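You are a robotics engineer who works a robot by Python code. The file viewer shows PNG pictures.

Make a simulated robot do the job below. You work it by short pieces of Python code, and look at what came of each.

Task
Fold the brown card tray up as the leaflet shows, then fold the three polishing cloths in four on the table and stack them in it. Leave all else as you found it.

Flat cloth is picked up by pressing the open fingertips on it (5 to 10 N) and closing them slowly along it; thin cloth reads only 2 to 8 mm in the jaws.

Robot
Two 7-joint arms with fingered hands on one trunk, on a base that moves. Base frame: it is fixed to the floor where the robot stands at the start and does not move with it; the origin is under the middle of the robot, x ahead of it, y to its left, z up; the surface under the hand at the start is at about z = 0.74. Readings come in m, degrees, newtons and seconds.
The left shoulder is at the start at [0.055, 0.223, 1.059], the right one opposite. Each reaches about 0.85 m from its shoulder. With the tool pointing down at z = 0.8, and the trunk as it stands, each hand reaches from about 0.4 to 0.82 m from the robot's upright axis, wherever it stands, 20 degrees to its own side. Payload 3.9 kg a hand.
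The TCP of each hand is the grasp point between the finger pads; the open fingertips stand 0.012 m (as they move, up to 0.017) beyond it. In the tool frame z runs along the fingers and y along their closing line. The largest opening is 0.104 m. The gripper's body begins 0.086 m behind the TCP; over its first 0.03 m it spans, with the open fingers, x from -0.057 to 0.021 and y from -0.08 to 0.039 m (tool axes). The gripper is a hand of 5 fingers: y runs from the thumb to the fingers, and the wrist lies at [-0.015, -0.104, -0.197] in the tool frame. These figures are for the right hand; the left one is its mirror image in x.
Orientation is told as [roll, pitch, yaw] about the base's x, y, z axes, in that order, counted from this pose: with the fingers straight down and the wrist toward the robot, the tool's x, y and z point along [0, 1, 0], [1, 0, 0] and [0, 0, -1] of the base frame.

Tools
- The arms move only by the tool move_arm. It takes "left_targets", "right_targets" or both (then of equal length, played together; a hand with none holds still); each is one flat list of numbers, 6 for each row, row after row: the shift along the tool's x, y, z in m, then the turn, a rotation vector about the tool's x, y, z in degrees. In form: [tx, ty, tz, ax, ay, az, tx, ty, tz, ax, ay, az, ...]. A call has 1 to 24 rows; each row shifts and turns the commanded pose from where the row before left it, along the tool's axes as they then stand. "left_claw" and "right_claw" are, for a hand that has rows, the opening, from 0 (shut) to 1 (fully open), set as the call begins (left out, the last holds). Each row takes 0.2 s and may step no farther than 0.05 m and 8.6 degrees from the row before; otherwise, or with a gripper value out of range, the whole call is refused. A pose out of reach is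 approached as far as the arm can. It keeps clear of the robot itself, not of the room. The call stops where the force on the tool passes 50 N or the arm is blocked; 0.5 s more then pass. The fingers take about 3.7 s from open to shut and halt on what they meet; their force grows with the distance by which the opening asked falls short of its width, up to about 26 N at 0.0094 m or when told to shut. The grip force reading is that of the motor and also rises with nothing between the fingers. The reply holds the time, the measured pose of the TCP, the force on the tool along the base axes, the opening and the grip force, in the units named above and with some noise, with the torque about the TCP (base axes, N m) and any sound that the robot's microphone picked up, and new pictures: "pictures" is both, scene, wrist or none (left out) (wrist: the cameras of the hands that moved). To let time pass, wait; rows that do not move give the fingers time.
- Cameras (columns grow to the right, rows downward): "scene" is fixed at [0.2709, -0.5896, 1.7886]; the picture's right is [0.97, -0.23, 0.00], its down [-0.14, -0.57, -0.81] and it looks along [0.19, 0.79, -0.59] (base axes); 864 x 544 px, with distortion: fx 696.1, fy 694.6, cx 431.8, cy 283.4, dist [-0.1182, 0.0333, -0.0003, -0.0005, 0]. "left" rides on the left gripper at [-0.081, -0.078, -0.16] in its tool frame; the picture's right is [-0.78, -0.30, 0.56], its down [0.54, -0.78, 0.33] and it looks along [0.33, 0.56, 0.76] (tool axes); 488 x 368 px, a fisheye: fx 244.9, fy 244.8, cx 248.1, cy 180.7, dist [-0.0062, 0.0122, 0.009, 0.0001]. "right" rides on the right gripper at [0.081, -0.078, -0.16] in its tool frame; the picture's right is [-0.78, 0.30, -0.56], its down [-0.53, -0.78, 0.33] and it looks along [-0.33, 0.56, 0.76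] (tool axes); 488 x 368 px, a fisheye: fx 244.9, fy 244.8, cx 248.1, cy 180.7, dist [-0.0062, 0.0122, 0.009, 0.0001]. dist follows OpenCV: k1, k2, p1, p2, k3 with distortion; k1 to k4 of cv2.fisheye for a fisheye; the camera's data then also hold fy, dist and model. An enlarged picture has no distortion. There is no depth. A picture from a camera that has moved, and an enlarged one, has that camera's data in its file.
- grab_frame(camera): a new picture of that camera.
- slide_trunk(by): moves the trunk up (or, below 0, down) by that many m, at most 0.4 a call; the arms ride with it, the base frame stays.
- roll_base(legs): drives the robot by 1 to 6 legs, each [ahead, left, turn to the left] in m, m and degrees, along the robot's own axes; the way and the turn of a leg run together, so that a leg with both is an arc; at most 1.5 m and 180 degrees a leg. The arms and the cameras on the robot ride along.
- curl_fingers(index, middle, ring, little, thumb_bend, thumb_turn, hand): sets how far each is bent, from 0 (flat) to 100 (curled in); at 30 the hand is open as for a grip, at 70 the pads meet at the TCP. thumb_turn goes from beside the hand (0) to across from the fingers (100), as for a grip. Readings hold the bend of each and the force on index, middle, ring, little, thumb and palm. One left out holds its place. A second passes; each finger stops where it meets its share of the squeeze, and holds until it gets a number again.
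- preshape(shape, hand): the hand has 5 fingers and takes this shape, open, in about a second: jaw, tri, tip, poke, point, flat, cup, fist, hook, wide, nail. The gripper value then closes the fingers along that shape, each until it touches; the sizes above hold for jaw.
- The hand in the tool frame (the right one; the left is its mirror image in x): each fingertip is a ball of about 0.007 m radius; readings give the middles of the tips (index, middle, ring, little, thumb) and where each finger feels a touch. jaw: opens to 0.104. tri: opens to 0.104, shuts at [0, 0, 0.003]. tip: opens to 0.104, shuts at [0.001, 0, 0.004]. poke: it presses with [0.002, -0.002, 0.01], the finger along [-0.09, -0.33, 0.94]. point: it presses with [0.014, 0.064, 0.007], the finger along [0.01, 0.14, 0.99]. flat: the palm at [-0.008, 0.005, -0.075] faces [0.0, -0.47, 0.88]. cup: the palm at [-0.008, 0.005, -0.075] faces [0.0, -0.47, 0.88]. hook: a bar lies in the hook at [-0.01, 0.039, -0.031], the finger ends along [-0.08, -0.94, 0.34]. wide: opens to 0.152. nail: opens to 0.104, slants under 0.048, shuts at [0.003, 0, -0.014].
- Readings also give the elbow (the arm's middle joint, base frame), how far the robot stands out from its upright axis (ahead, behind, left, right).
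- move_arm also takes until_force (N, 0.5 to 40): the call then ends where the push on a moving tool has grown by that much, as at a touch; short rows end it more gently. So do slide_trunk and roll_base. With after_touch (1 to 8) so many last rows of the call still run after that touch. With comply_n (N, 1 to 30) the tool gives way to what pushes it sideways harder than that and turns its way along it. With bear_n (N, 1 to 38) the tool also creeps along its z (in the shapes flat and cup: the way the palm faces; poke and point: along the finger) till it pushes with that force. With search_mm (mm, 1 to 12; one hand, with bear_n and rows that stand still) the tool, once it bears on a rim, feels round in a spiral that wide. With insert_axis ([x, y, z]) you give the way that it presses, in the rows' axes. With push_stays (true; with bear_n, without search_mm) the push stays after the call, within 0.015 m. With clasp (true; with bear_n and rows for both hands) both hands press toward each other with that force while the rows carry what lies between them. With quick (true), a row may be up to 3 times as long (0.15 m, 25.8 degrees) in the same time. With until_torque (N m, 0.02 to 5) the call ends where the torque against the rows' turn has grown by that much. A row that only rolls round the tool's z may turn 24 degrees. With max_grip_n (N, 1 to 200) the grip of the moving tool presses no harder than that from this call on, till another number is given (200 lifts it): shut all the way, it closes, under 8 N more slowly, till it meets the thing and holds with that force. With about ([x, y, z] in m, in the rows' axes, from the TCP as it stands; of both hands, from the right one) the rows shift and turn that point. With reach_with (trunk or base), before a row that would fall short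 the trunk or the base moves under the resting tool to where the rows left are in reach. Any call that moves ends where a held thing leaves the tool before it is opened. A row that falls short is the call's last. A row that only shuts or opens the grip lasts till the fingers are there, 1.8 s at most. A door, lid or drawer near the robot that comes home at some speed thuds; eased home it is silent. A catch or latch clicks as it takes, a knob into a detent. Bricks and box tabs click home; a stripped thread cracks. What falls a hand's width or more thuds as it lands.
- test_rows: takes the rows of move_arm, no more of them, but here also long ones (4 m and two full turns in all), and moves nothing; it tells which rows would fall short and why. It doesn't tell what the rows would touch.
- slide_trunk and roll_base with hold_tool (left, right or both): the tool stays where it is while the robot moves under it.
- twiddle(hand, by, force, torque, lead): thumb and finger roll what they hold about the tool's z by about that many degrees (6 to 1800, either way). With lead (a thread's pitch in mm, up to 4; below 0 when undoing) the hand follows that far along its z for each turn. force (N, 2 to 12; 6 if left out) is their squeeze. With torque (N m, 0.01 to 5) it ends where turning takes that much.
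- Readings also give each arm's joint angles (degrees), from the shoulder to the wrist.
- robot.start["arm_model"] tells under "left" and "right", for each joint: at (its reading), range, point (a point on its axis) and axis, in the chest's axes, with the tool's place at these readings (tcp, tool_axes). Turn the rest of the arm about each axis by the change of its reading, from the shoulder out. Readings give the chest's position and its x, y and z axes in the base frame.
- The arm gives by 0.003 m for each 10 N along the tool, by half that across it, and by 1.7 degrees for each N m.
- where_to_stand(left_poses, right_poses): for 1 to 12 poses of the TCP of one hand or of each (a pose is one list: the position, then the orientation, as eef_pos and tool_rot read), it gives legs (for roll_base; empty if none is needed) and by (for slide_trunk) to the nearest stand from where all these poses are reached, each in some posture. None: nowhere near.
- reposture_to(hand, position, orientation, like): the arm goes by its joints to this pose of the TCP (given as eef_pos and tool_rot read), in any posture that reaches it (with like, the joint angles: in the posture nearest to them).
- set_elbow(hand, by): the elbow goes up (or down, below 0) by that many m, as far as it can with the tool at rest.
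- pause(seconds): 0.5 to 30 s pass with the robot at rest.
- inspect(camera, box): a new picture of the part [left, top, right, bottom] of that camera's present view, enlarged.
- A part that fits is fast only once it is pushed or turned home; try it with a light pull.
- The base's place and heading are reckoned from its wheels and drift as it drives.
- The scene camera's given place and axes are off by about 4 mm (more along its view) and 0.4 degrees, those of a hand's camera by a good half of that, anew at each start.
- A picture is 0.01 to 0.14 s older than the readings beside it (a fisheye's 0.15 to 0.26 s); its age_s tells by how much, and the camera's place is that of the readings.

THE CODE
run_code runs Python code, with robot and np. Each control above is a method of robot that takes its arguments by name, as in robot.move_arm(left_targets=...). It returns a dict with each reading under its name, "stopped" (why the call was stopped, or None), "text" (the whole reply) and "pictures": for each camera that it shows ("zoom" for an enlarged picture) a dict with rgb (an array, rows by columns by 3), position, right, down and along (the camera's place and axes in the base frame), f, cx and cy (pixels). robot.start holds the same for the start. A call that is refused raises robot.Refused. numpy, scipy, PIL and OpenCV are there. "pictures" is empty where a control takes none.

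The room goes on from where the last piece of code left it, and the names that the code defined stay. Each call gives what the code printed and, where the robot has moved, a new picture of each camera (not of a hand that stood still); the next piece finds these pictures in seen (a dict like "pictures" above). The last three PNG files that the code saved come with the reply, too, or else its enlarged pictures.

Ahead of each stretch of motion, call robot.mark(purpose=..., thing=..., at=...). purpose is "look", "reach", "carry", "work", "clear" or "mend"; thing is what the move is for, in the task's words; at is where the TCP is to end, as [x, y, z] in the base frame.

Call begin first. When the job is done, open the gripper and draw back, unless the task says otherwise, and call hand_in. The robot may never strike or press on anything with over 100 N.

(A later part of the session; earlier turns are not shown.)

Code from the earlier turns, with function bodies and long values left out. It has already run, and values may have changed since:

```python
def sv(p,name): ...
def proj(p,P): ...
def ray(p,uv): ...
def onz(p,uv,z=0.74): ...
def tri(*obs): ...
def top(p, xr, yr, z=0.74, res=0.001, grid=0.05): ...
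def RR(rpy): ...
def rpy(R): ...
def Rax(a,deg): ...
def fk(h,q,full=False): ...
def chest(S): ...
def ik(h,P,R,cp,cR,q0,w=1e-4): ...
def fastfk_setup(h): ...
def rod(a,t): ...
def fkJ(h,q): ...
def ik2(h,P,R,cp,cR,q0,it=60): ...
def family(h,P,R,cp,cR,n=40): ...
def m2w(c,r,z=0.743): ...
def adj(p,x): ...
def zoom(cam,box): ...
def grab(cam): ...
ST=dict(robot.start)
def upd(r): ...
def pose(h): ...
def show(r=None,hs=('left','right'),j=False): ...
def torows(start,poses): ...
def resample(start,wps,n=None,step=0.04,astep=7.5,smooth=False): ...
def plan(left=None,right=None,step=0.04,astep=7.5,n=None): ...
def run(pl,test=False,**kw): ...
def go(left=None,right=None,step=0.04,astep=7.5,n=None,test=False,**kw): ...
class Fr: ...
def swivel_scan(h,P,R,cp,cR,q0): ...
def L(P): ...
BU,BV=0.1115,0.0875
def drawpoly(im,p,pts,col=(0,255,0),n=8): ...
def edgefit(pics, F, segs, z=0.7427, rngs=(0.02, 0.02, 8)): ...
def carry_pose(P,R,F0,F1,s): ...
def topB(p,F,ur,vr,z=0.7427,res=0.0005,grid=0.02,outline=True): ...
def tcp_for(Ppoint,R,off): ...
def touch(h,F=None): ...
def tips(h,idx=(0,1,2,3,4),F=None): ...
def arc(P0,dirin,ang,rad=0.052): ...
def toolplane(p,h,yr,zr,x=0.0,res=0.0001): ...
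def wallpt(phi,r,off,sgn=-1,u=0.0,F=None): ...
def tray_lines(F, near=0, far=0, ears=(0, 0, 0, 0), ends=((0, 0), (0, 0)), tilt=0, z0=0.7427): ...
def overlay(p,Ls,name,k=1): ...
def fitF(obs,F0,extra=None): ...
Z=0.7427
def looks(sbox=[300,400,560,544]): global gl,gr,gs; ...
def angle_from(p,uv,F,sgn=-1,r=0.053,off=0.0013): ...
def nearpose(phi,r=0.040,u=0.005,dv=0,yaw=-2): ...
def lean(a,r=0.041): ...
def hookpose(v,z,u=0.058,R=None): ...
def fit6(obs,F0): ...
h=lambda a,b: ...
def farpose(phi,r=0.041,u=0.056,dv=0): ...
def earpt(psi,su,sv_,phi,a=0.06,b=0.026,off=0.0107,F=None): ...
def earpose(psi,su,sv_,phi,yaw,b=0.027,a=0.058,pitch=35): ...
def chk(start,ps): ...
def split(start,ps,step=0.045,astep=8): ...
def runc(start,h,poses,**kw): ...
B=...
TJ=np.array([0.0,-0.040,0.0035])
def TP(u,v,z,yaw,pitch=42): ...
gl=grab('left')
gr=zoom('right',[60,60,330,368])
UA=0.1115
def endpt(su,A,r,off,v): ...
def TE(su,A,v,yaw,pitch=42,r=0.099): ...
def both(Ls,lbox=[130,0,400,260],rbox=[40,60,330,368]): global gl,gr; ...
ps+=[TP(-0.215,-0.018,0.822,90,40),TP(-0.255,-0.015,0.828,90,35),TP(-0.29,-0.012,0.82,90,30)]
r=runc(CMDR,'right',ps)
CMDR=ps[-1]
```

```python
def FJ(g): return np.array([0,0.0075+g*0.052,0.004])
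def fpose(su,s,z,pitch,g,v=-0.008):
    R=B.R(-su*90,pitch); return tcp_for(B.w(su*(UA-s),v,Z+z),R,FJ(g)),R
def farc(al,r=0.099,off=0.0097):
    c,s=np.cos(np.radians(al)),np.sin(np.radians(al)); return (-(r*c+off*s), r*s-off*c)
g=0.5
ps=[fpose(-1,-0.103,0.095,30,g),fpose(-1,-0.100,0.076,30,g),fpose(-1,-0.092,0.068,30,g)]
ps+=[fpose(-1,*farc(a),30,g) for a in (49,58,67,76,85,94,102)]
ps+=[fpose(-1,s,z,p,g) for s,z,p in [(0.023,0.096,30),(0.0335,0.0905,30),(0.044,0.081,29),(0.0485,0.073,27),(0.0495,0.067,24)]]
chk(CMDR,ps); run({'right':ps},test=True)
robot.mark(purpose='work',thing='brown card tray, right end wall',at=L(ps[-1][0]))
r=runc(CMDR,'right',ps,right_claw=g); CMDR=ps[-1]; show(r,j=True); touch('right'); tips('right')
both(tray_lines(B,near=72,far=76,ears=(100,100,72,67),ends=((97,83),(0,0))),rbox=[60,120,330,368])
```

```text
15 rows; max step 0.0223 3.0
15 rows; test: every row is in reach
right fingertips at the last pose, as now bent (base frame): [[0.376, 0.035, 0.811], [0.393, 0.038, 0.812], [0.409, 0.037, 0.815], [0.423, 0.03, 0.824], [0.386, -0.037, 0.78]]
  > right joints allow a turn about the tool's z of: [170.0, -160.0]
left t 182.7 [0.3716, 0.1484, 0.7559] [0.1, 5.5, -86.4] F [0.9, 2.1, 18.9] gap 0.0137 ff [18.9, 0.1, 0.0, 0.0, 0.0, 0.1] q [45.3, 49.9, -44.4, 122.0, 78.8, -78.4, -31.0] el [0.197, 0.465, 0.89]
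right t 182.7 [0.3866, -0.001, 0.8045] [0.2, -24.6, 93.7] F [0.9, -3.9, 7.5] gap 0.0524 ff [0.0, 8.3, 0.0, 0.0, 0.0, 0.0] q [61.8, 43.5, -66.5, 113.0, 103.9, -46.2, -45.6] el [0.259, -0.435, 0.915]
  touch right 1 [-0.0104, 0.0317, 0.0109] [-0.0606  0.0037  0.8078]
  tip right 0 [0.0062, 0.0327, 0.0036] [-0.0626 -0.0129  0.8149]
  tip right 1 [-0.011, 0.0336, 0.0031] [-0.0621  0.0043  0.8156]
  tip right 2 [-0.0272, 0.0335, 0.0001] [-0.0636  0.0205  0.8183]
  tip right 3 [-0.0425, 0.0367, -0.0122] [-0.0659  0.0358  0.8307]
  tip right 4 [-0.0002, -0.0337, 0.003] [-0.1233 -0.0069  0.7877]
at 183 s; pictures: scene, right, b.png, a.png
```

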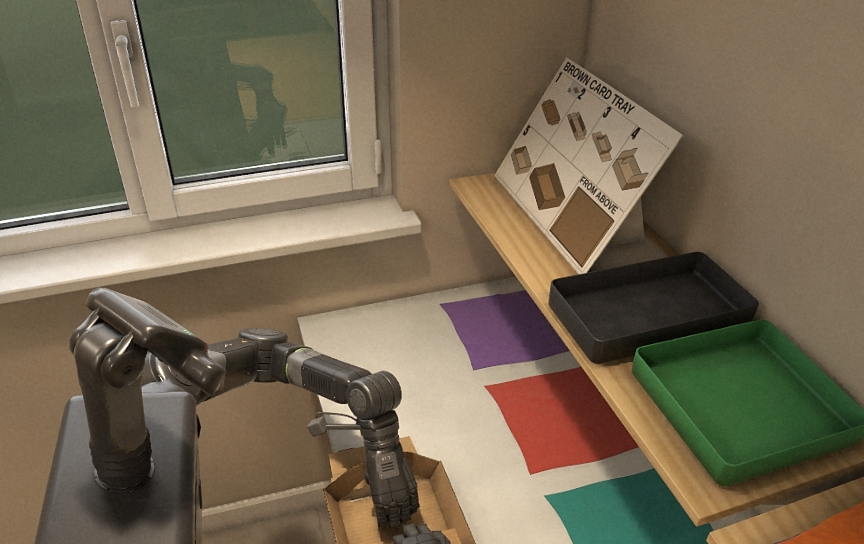

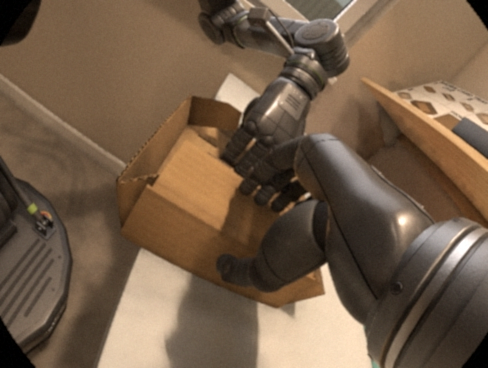

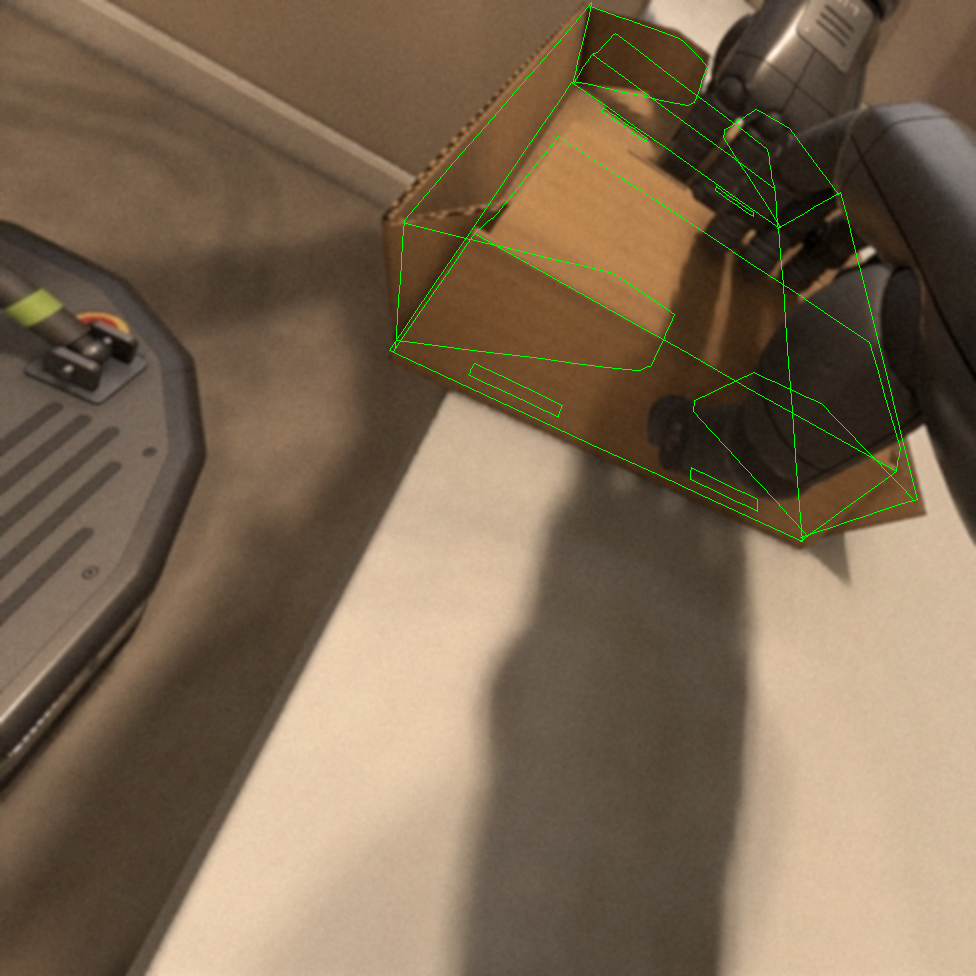

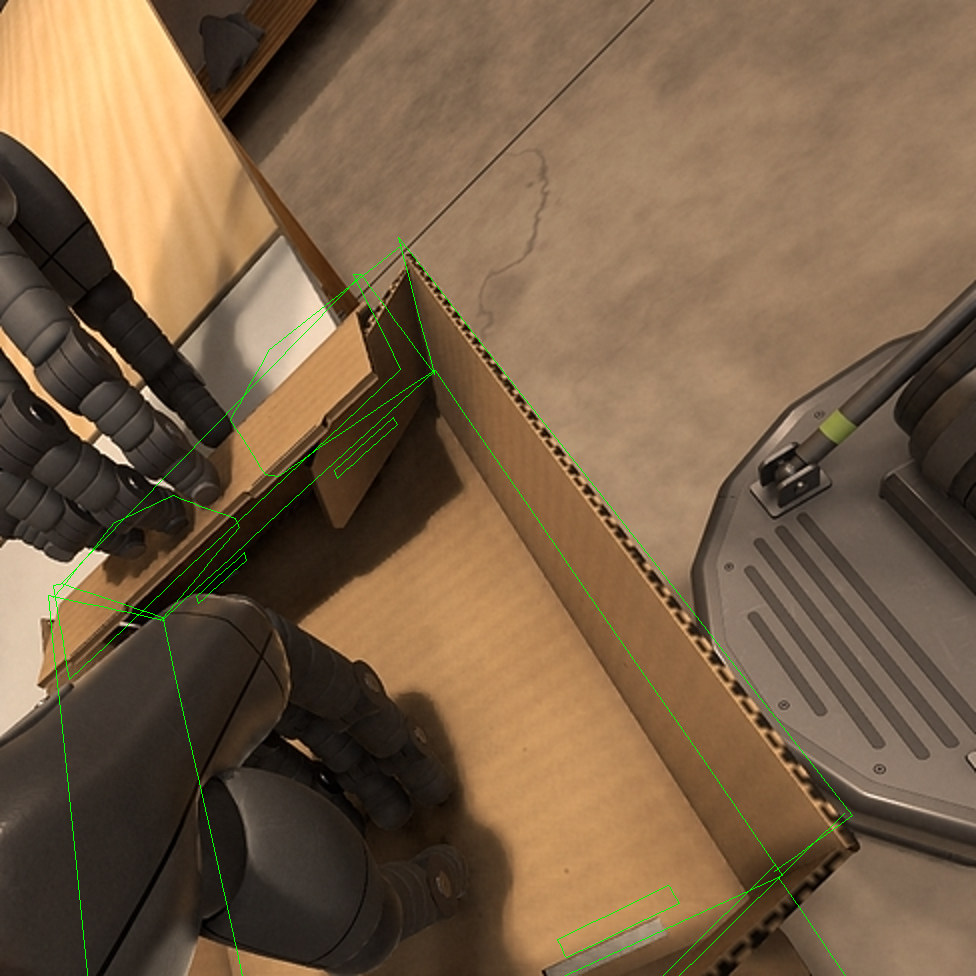

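```python
ps=[fpose(-1,s,z,p,g) for s,z,p in [(0.046,0.066,23),(0.042,0.064,22),(0.040,0.061,21),(0.040,0.057,19)]]
r=runc(CMDR,'right',ps); CMDR=ps[-1]; show(r); touch('right'); tips('right',(1,4))
both(tray_lines(B,near=72,far=76,ears=(100,100,72,67),ends=((90,100),(0,0))),rbox=[90,130,330,330],lbox=[130,0,290,170])
```

```text
> right joints allow a turn about the tool's z of: [170.0, -160.0]
left t 184.1 [0.3715, 0.1487, 0.7564] [0.2, 5.4, -86.3] F [1.9, 1.1, 19.7] gap 0.0127 ff [19.7, 0.0, 0.0, 0.1, 0.0, 0.0]
right t 184.1 [0.3871, -0.008, 0.8027] [-0.3, -20.8, 94.1] F [0.1, -0.4, 17.2] gap 0.055 ff [3.9, 13.1, 0.0, 0.0, 0.1, 0.0]
  touch right 0 [0.0098, 0.0354, 0.0118] [-0.0636 -0.0166  0.8042]
  touch right 1 [-0.0097, 0.0388, 0.0117] [-0.0605  0.0029  0.8056]
  tip right 1 [-0.0109, 0.0399, 0.0035] [-0.0624  0.004   0.8137]
  tip right 4 [-0.0002, -0.0337, 0.003] [-0.1314 -0.0067  0.7879]
at 184 s; pictures: scene, right, b.png, a.png
```

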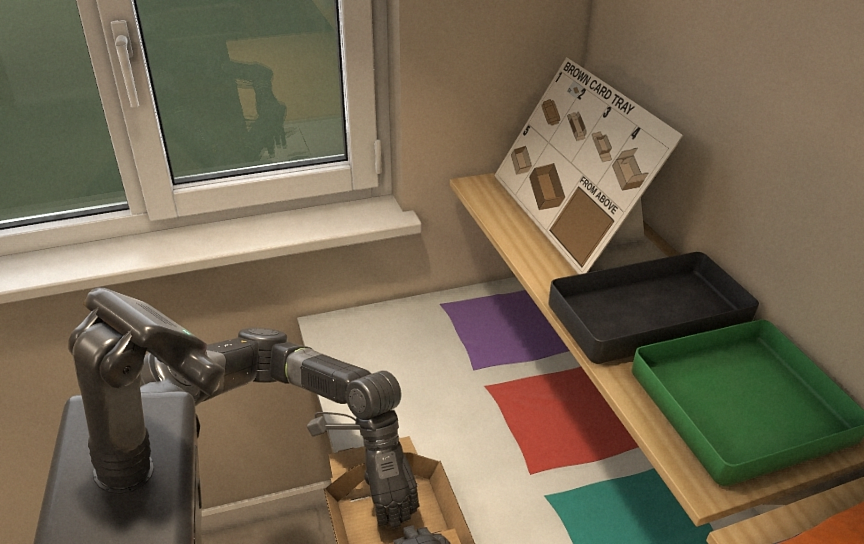

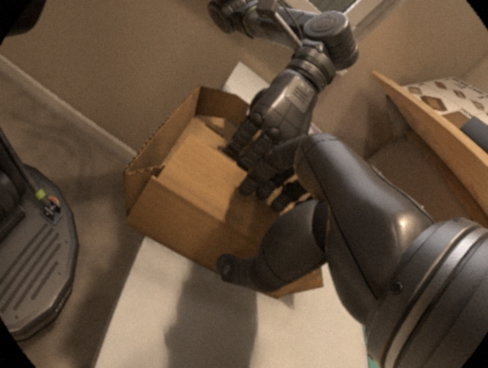

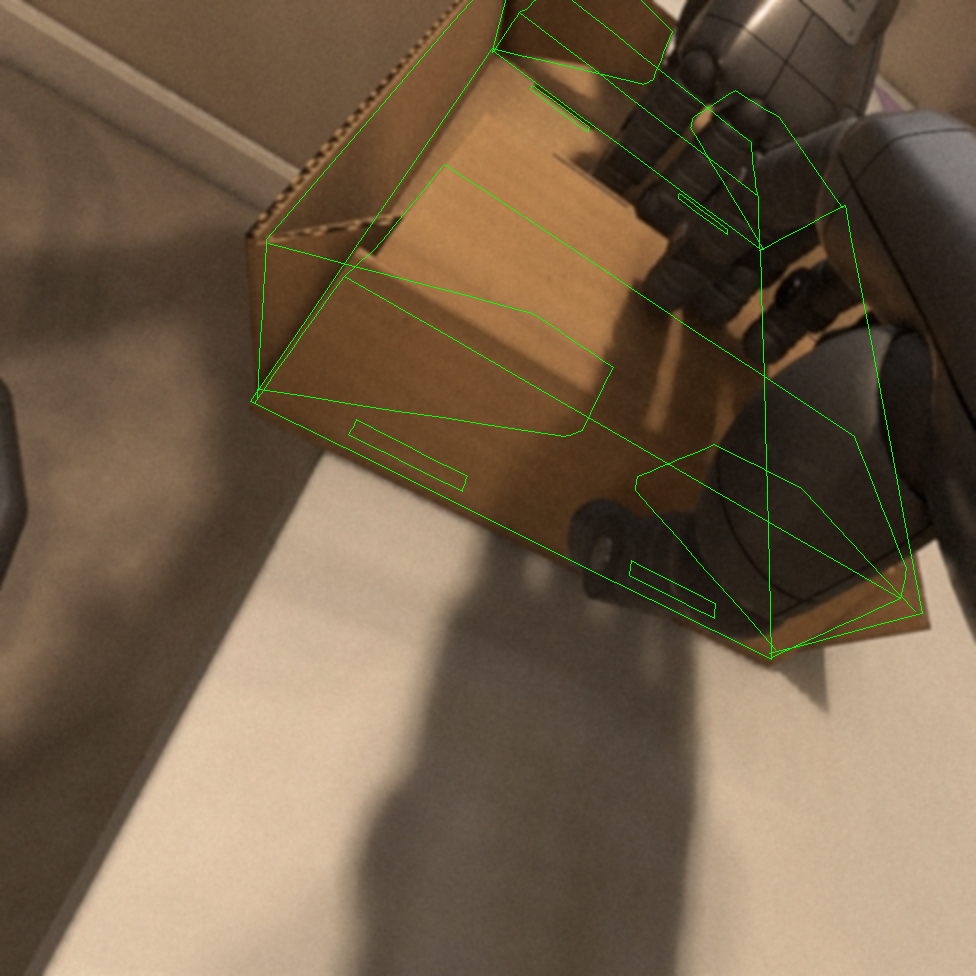

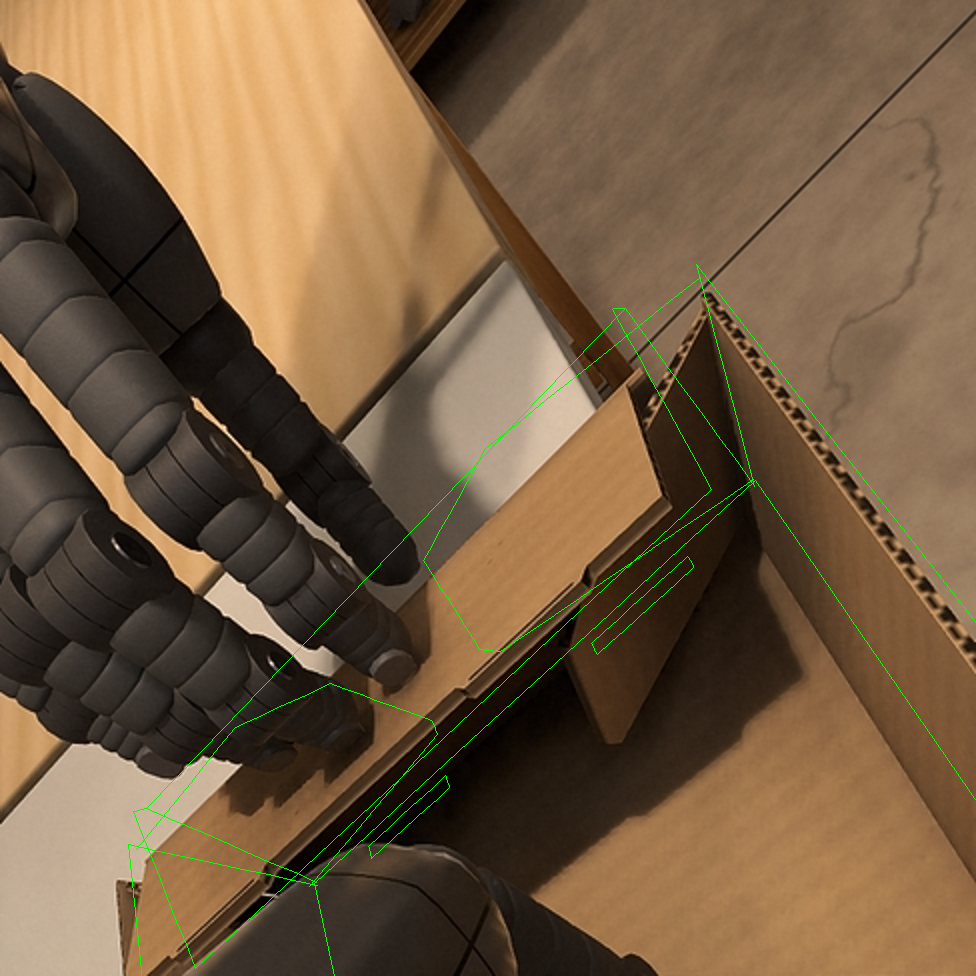

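```python
import inspect as _i
pr=grab('right'); pl=grab('left'); ps=grab('scene')
sv(pr,'r.png'); sv(pl,'l.png'); sv(ps,'s.png')
```

```text
at 184 s; pictures: r.png, l.png, s.png
```

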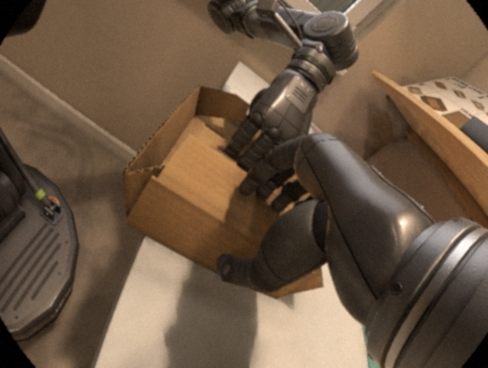

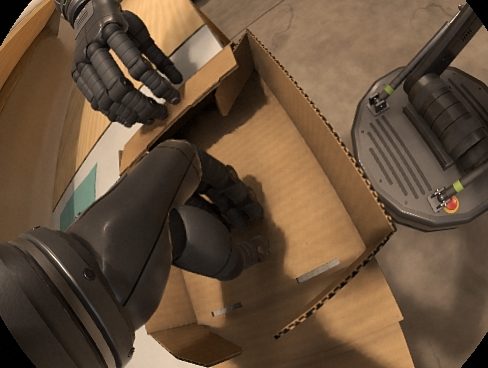

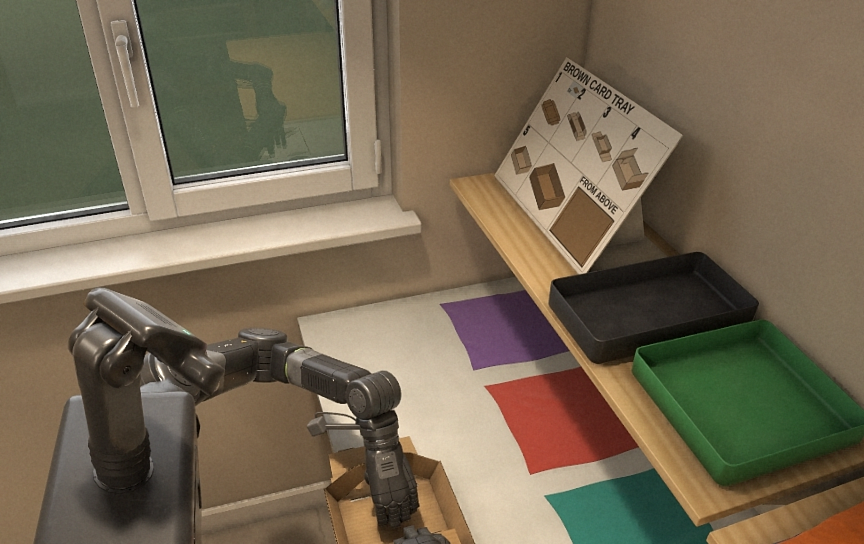

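```python
print(ST['right_eef_pos'],ST['right_tool_rot'],ST['right_force'],ST['left_eef_pos'],ST['left_force'])
gl=zoom('left',[110,10,290,190]); gr=zoom('right',[110,70,340,310]); gs=zoom('scene',[300,420,500,544])
sv(gl,'a.png'); sv(gr,'b.png'); sv(gs,'c.png')
print(gl['rgb'].shape,gr['rgb'].shape,gs['rgb'].shape)
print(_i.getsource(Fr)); print(UA,Z,BU,BV)
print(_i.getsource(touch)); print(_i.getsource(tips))
print([k for k in ST.keys()])
```

```text
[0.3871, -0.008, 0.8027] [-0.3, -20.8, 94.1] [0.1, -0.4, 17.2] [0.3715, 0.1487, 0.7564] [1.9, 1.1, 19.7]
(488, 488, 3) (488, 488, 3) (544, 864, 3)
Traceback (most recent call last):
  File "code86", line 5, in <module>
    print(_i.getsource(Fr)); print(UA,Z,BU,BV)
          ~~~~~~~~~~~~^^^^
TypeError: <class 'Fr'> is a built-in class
at 184 s; pictures: a.png, b.png, c.png
```

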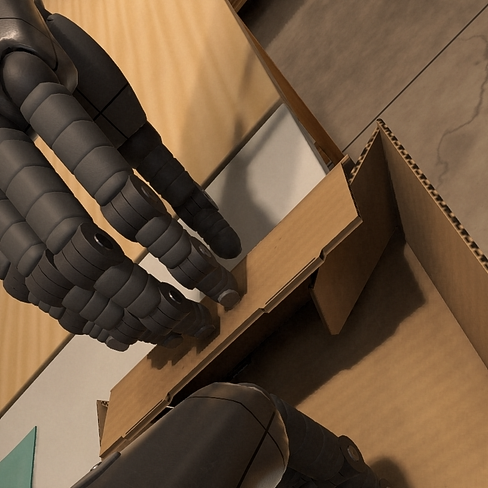

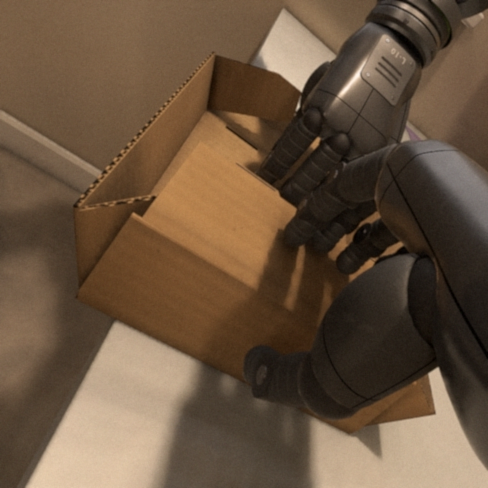

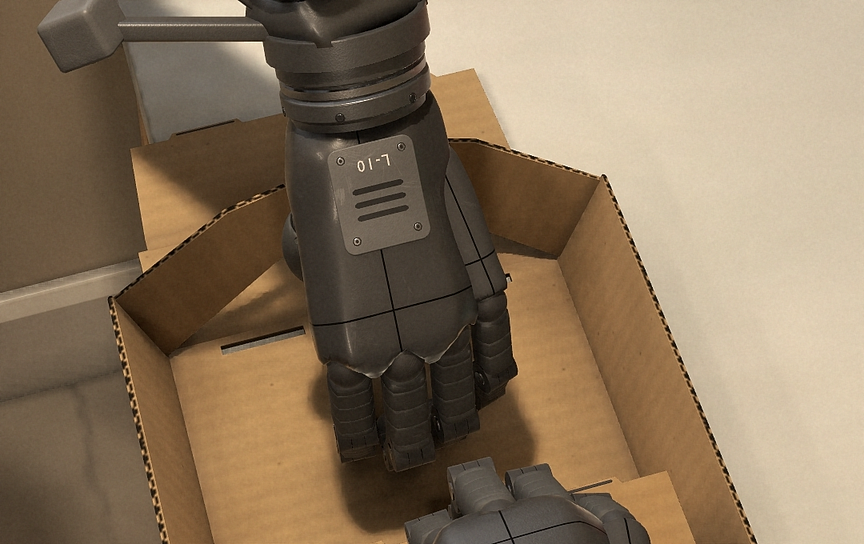

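```python
print(UA,Z,BU,BV)
print([k for k in ST.keys()])
print(B.l(ST['left_eef_pos']), B.l(ST['right_eef_pos']))
MID=np.array([0.011,0.059,0.004]); THB=np.array([0,-0.06,0.002])
for yaw in (-35,-45):
    R=B.R(yaw,-16)
    P=tcp_for(B.w(0.097,-0.123,Z+0.042),R,THB)
    print(yaw,'tcp',P.round(4),'mid',np.round(B.l(P+R@MID),4),'idx',np.round(B.l(P+R@np.array([-0.006,0.059,0.003])),4),'ring',np.round(B.l(P+R@np.array([0.028,0.06,0.0])),4))
    P0,R0=pose('left')
    way=[(P0+[0,0,0.045],B.R(-80,-8)),(P+[0,0,0.05],R),(P+[0,0,0.005],R)]
    go(left=way,test=True)
```

```text
0.1115 0.7427 0.1115 0.0875
['stopped', 'text', 'time', 'left_eef_pos', 'left_tool_rot', 'left_force', 'left_torque', 'left_finger_gap', 'left_gripper_force', 'left_shape', 'left_bend', 'left_finger forces', 'left_fingertips', 'left_joint angles', 'left_elbow', 'right_eef_pos', 'right_tool_rot', 'right_force', 'right_torque', 'right_finger_gap', 'right_gripper_force', 'right_shape', 'right_bend', 'right_finger forces', 'right_fingertips', 'right_joint angles', 'right_elbow', 'trunk travel left (down, up)', 'robot x, y, heading', 'stands out', 'chest position', 'chest axes', 'pictures', 'arm_model', "left joints allow a turn about the tool's z of", "right joints allow a turn about the tool's z of", 'stopped in row 7 (left hand)', 'left_still pressing with', 'left_touch', 'stopped in row 4 (left hand)', 'left_mean force', 'right_mean force', 'stopped in row 8 (left hand)', 'stopped in row 5 (right hand)', 'right_touch', 'right_still pressing with']
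[ 0.0565 -0.0113  0.7564] [-0.1009 -0.0069  0.8027]
-35 tcp [0.3071 0.1512 0.7701] mid [ 0.0407 -0.0234  0.75  ] idx [ 0.0266 -0.033   0.7509] ring [ 0.0535 -0.012   0.7535]
21 rows; test: every row is in reach
left fingertips at the last pose, as now bent (base frame): [[0.374, 0.092, 0.758], [0.36, 0.101, 0.757], [0.347, 0.113, 0.759], [0.336, 0.126, 0.769], [0.353, 0.074, 0.764]]
-45 tcp [0.223  0.136  0.7647] mid [ 0.007  -0.1873  0.7395] idx [ 0.0179 -0.2003  0.7403] ring [-0.006  -0.1761  0.7429]
20 rows; test: every row is in reach
left fingertips at the last pose, as now bent (base frame): [[0.529, 0.146, 0.767], [0.518, 0.157, 0.767], [0.507, 0.17, 0.771], [0.499, 0.185, 0.782], [0.507, 0.131, 0.774]]
at 184 s; pictures: scene
```

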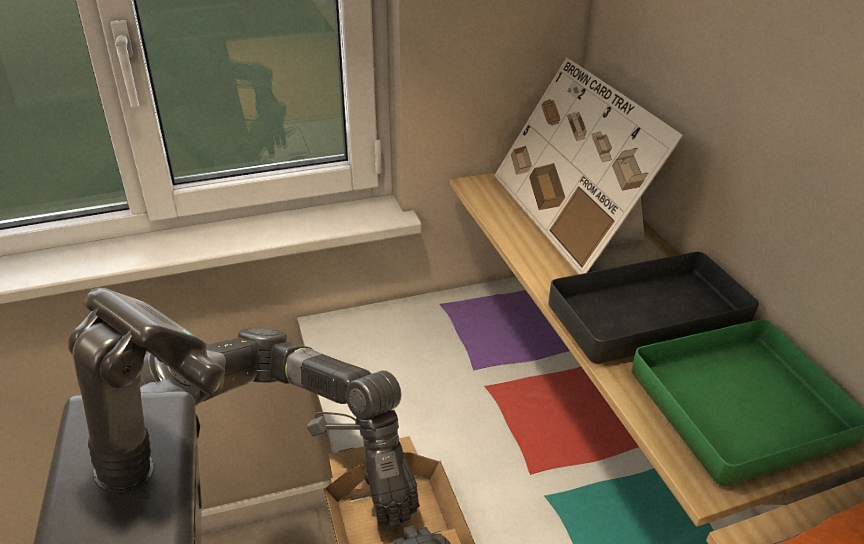

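```python
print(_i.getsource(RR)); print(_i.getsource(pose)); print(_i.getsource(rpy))
R0=np.array([[0,1,0],[1,0,0],[0,0,-1.]])
print(rpy(pose('left')[1]), ST['left_tool_rot'], rpy(B.R(-35,-16)))
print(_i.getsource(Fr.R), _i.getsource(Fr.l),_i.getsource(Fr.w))
import types
used=set()
for k,v in list(globals().items()):
    if isinstance(v,types.FunctionType): used|=set(v.__code__.co_names)
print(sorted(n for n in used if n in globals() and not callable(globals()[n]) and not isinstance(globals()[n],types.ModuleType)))
```

```text
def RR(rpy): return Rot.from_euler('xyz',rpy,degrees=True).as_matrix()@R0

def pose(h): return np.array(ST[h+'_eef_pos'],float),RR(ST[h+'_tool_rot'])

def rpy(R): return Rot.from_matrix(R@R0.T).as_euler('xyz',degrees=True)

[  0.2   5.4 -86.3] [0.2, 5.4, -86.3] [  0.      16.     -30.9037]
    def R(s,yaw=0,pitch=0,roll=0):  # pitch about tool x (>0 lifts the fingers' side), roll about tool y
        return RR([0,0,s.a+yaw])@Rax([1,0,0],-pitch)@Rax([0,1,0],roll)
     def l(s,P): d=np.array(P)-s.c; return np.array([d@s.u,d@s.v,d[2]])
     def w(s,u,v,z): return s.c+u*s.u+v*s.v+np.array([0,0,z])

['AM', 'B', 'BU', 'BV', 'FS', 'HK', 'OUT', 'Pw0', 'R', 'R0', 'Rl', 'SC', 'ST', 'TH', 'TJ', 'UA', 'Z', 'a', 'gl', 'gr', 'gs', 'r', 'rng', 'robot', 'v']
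at 184 s; pictures: none, as the robot has not moved
```

```python
Rh=B.R(-38,-16)
Ph=tcp_for(B.w(0.097,-0.122,Z+0.042),Rh,THB)
print('tcp',Ph.round(4),'mid',np.round(B.l(Ph+Rh@MID),4),'idx',np.round(B.l(Ph+Rh@np.array([-0.006,0.059,0.003])),4),'ring',np.round(B.l(Ph+Rh@np.array([0.028,0.06,0.0])),4))
Pa,Ra=pose('left')
way=[(Pa+[0,0,0.05],B.R(-80,-8)),(Ph+[0,0,0.055],Rh),(Ph+[0,0,0.03],Rh)]
go(left=way,test=True)
print(ST['left_joint angles'],ST['left_elbow'],ST['left_bend'],ST['left_fingertips'])
```

```text
tcp [0.3065 0.1487 0.7701] mid [ 0.0356 -0.0255  0.75  ] idx [ 0.022  -0.0358  0.7509] ring [ 0.0477 -0.0134  0.7535]
8 rows; test: left hand would fall short: row 7 (row 7: joint 4 at its end (1 is at the shoulder); short by 0.003 m and 1.0 degrees; the last pose is in reach with the trunk moved by 0.05 m; with reach_with the robot looks for a place from which the rows are in reach)
left fingertips at the last pose, as now bent (base frame): [[0.311, 0.138, 0.783], [0.32, 0.152, 0.783], [0.332, 0.165, 0.787], [0.345, 0.175, 0.798], [0.293, 0.158, 0.792]]
[45.3, 49.9, -44.4, 122.0, 78.8, -78.3, -31.0] [0.197, 0.465, 0.89] [65.0, 65.0, 65.0, 65.0, 65.0, 100.0] [[-0.0054, 0.0127, 0.0045], [0.011, 0.0124, 0.0037], [0.0269, 0.0135, 0.0004], [0.0434, 0.0153, -0.0119], [0.0005, -0.014, 0.0027]]
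at 184 s; pictures: scene
```

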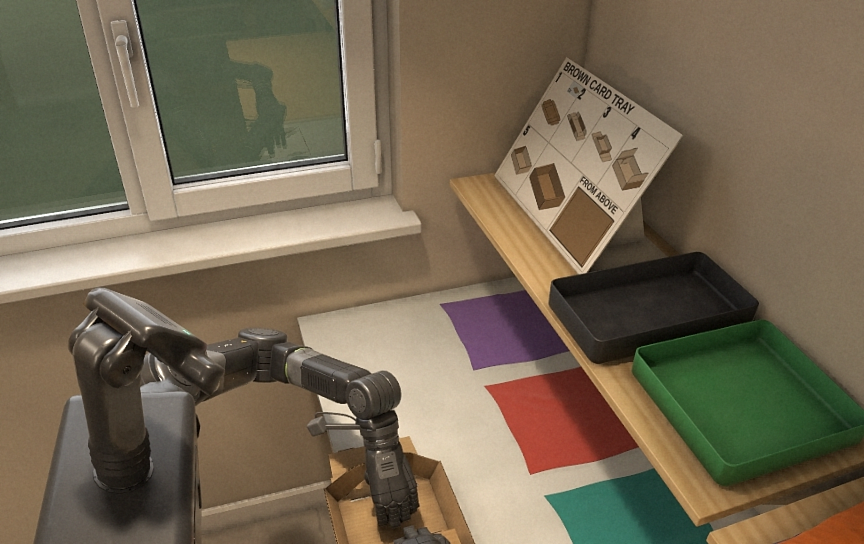

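```python
IDX=np.array([-0.006,0.059,0.003])
Rh=B.R(-30,19)
Ph=tcp_for(B.w(-0.002,0.1175,Z+0.046),Rh,IDX)
print('tcp',Ph.round(4),np.round(B.l(Ph),4),'thumb',np.round(B.l(Ph+Rh@THB),4),'mid',np.round(B.l(Ph+Rh@MID),4))
Pa,Ra=pose('left')
way=[(Pa+[0.004,0,0.03],B.R(-78,-2)),(B.w(0.045,0.03,Z+0.062),B.R(-52,10)),(Ph+[0,0,0.036],Rh)]
rt=go(left=way,n=16,test=True)
if 'every row' in rt['text']:
    robot.mark(purpose='mend',thing='far long wall of the card tray',at=list(Ph))
    r=go(left=way,n=16,left_claw=1.0); show(r); tips('left')
    gl=grab('left'); gs=zoom('scene',[300,400,520,544])
    Ls=tray_lines(B,67,73,(120,120,70,70),((100,75),(0,0)))
    overlay(gl,Ls,'a.png',2); overlay(gs,Ls,'b.png',1)
```

```text
tcp [0.4557 0.1298 0.7723] [0.0316 0.0713 0.7723] thumb [0.0596 0.0228 0.7509] mid [0.0126 0.1263 0.7878]
16 rows; test: every row is in reach
left fingertips at the last pose, as now bent (base frame): [[0.464, 0.119, 0.799], [0.471, 0.133, 0.799], [0.478, 0.149, 0.803], [0.484, 0.164, 0.815], [0.443, 0.136, 0.791]]
  > left joints allow a turn about the tool's z of: [240.0, -80.0]
left t 188.6 [0.4549, 0.1307, 0.7982] [0.4, -18.4, -26.2] F [-0.2, 0.0, -0.2] gap 0.0976 ff [0.0, 0.0, 0.0, 0.0, 0.1, 0.0]
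right t 188.6 [0.3878, -0.009, 0.8006] [-0.2, -20.5, 94.0] F [0.2, -0.6, 14.7] gap 0.0532 ff [0.0, 14.3, 0.0, 0.0, 0.0, 0.0]
  tip left 0 [-0.0061, 0.0577, 0.0024] [-0.0007  0.1155  0.8141]
  tip left 1 [0.0114, 0.0588, 0.0038] [0.0137 0.1256 0.8132]
  tip left 2 [0.0265, 0.0601, -0.0002] [0.0267 0.1331 0.8175]
  tip left 3 [0.0431, 0.0562, -0.0189] [0.0458 0.1331 0.8342]
  tip left 4 [0.0006, -0.0591, 0.0012] [0.0612 0.0228 0.7784]
at 190 s; pictures: scene, left, a.png, b.png
```

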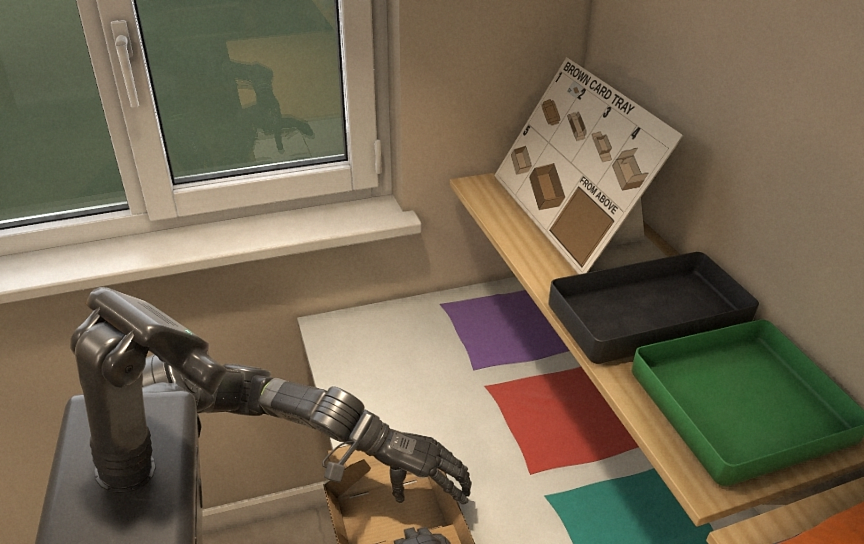

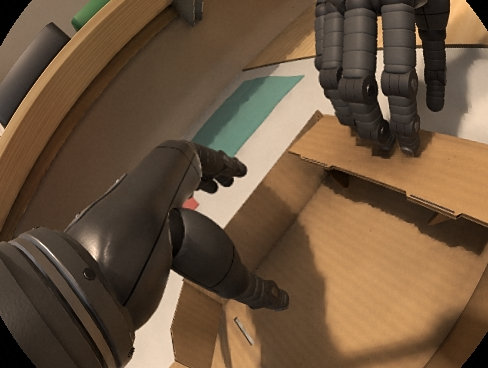

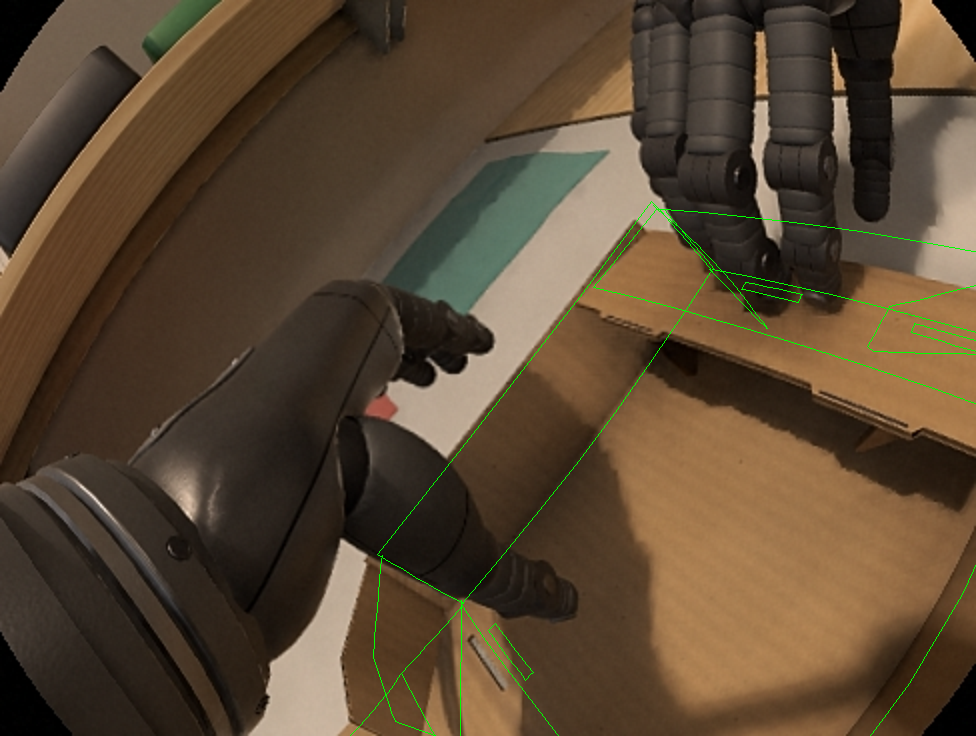

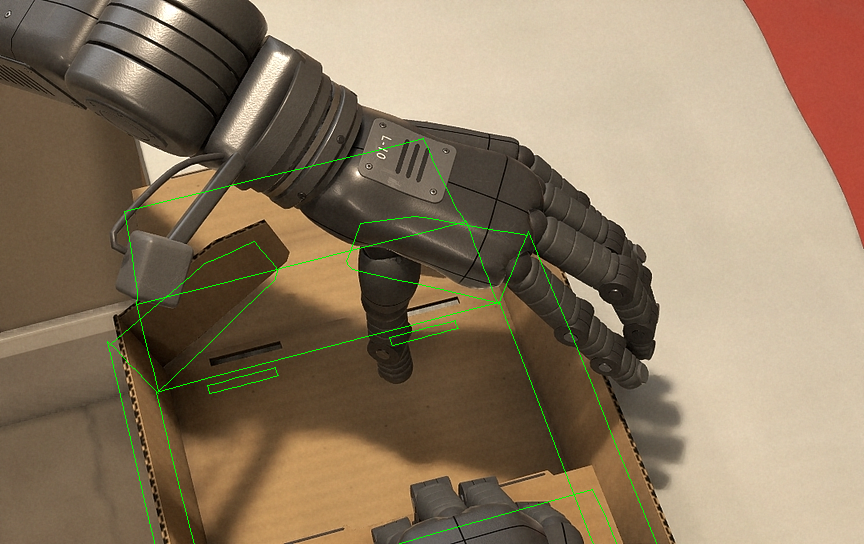

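```python
gr=zoom('right',[100,60,350,310]); overlay(gr,Ls,'a.png',2)
gl=zoom('left',[268,90,488,310]); overlay(gl,Ls,'b.png',2)
gl2=zoom('left',[150,218,300,368]); overlay(gl2,Ls,'c.png',2)
```

```text
at 195 s; pictures: a.png, b.png, c.png
```

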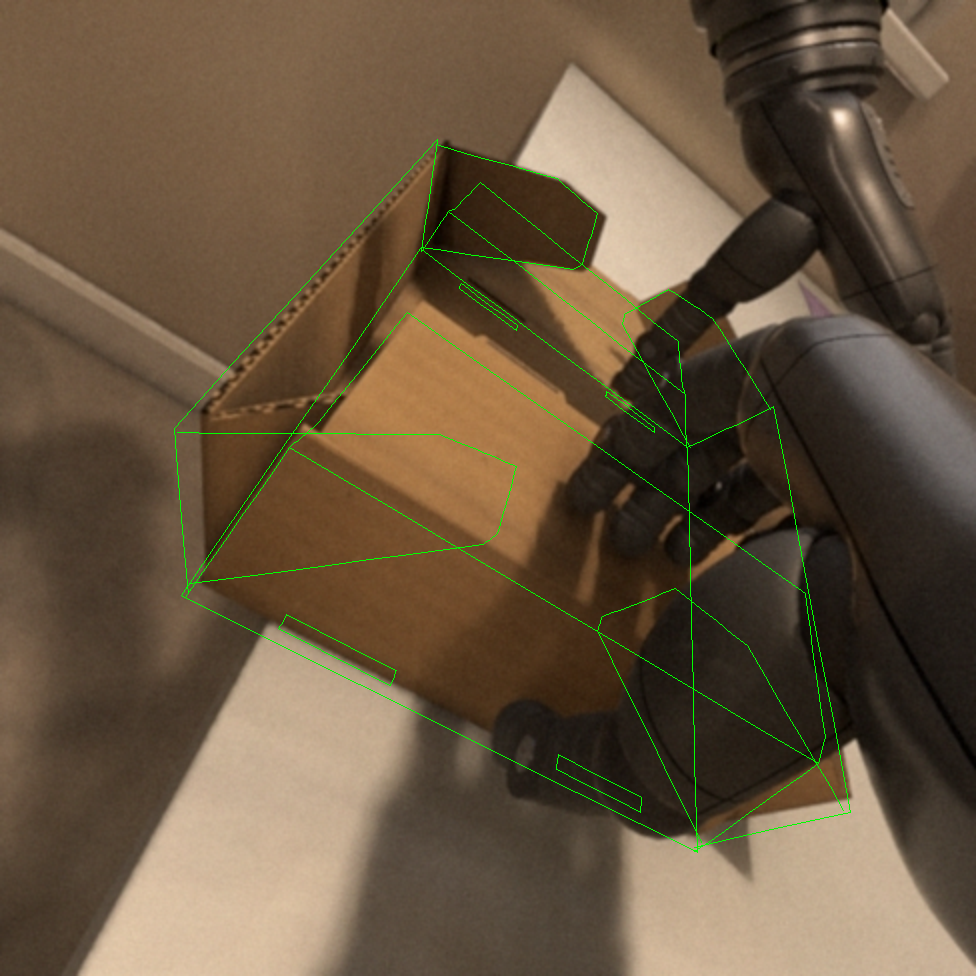

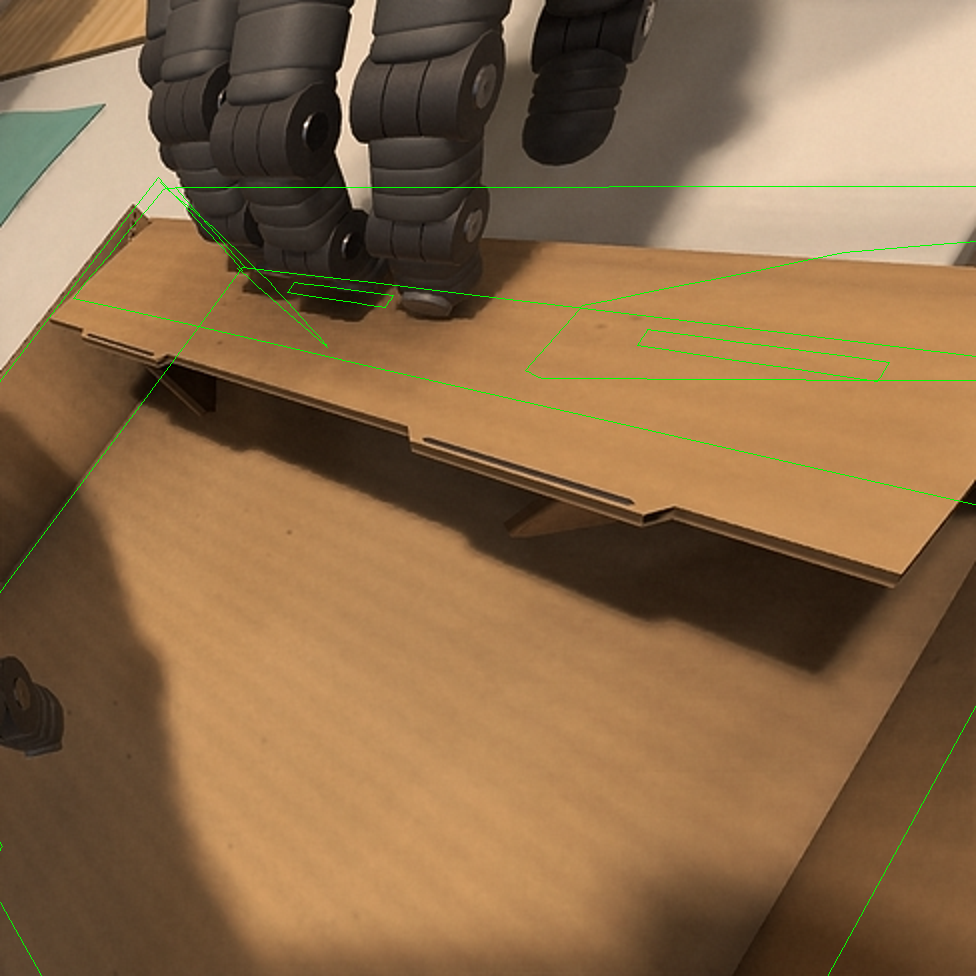

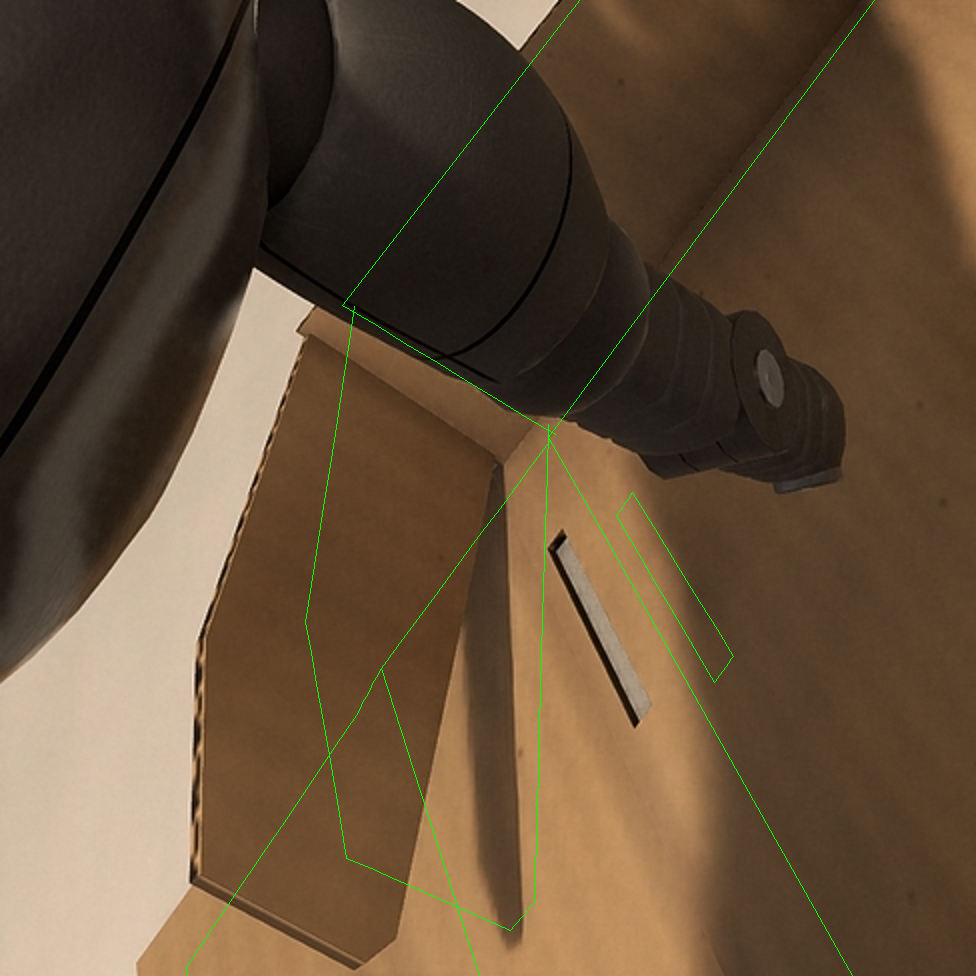

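```python
hh=lambda a,b:((a+.5)/2-.5,(b+.5)/2-.5)
for nm,p,uv in [('s near slot a',gs,(210,359)),('s near slot b',gs,(281,342)),('s near slot c',gs,(212,366)),('s far slot',gs,(457,297)),('l slot a',gl2,hh(548,548)),('l slot b',gl2,hh(635,727)),('l slot c',gl2,hh(563,530)),('l slot d',gl2,hh(651,705)),('l corner',gl2,hh(503,461)),('r corner',gr,hh(205,582)),('r edge',gr,hh(490,730)),('r slot',gr,hh(467,280)),('r slot',gr,hh(524,324))]:
    print(nm,np.round(B.l(onz(p,uv,Z)),4))
for nm,uv in [('r corner',hh(205,584)),('r edge',hh(490,731)),('r far',hh(700,828))]:
    print(nm,np.round(B.l(onz(gr,uv,0.741)),4))
```

```text
s near slot a [ 0.1223 -0.0585  0.7427]
s near slot b [ 0.1214 -0.0229  0.7427]
s near slot c [ 0.1179 -0.0584  0.7427]
s far slot [0.121  0.0681 0.7427]
l slot a [0.1225 0.0712 0.7427]
l slot b [0.1231 0.0356 0.7427]
l slot c [0.1181 0.0708 0.7427]
l slot d [0.1188 0.0356 0.7427]
l corner [0.1227 0.0935 0.7427]
r corner [-0.105  -0.0847  0.7427]
r edge [-0.1058  0.0041  0.7427]
r slot [ 0.1143 -0.0614  0.7427]
r slot [ 0.113  -0.0261  0.7427]
r corner [-0.1044 -0.0844  0.741 ]
r edge [-0.1049  0.005   0.741 ]
r far [-0.1015  0.0908  0.741 ]
at 195 s; pictures: none, as the robot has not moved
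```

```python
B_old=B; c=B.w(0.0115,0.004,0); B=Fr((c[0],c[1]),4.1)
Rh=B.R(-30,19)
Ph=tcp_for(B.w(-0.004,0.1185,Z+0.046),Rh,IDX)
robot.mark(purpose='mend',thing='floor of the card tray',at=list(Ph))
CMDL=(Ph+[0,0,-0.006],Rh)
r=runc(pose('left'),'left',[(Ph+[0,0,0.02],Rh),(Ph+[0,0,0.008],Rh),(Ph+[0,0,0.001],Rh),(Ph+[0,0,-0.003],Rh),CMDL]); show(r); tips('left'); touch('left')
gs=zoom('scene',[300,400,520,544]); Ls=tray_lines(B,67,73,(120,120,70,70),((105,75),(0,0))); overlay(gs,Ls,'b.png',1)
```

```text
> left joints allow a turn about the tool's z of: [270.0, -90.0]
left t 196.8 [0.4604, 0.1397, 0.771] [0.5, -18.7, -26.2] F [0.5, -0.5, 9.3] gap 0.0978 ff [1.1, 0.0, 0.0, 0.1, 8.4, 0.0]
right t 196.8 [0.3882, -0.009, 0.7989] [-0.1, -19.9, 93.9] F [1.5, 0.4, 11.5] gap 0.0525 ff [0.0, 11.0, 0.0, 0.1, 0.0, 0.0]
  tip left 0 [-0.0063, 0.059, 0.0028] [-0.0044  0.1186  0.7872]
  tip left 1 [0.0114, 0.0588, 0.0038] [0.0108 0.1276 0.7863]
  tip left 2 [0.0265, 0.0601, -0.0002] [0.0239 0.1352 0.7907]
  tip left 3 [0.0431, 0.0562, -0.0189] [0.043  0.135  0.8073]
  tip left 4 [-0.0004, -0.0601, 0.0008] [0.0579 0.0236 0.751 ]
  touch left 0 [-0.0078, 0.052, -0.0032] [-0.0014  0.1105  0.7906]
  touch left 4 [-0.0026, -0.0667, 0.0073] [0.0582 0.019  0.7427]
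at 198 s; pictures: scene, left, b.png
```

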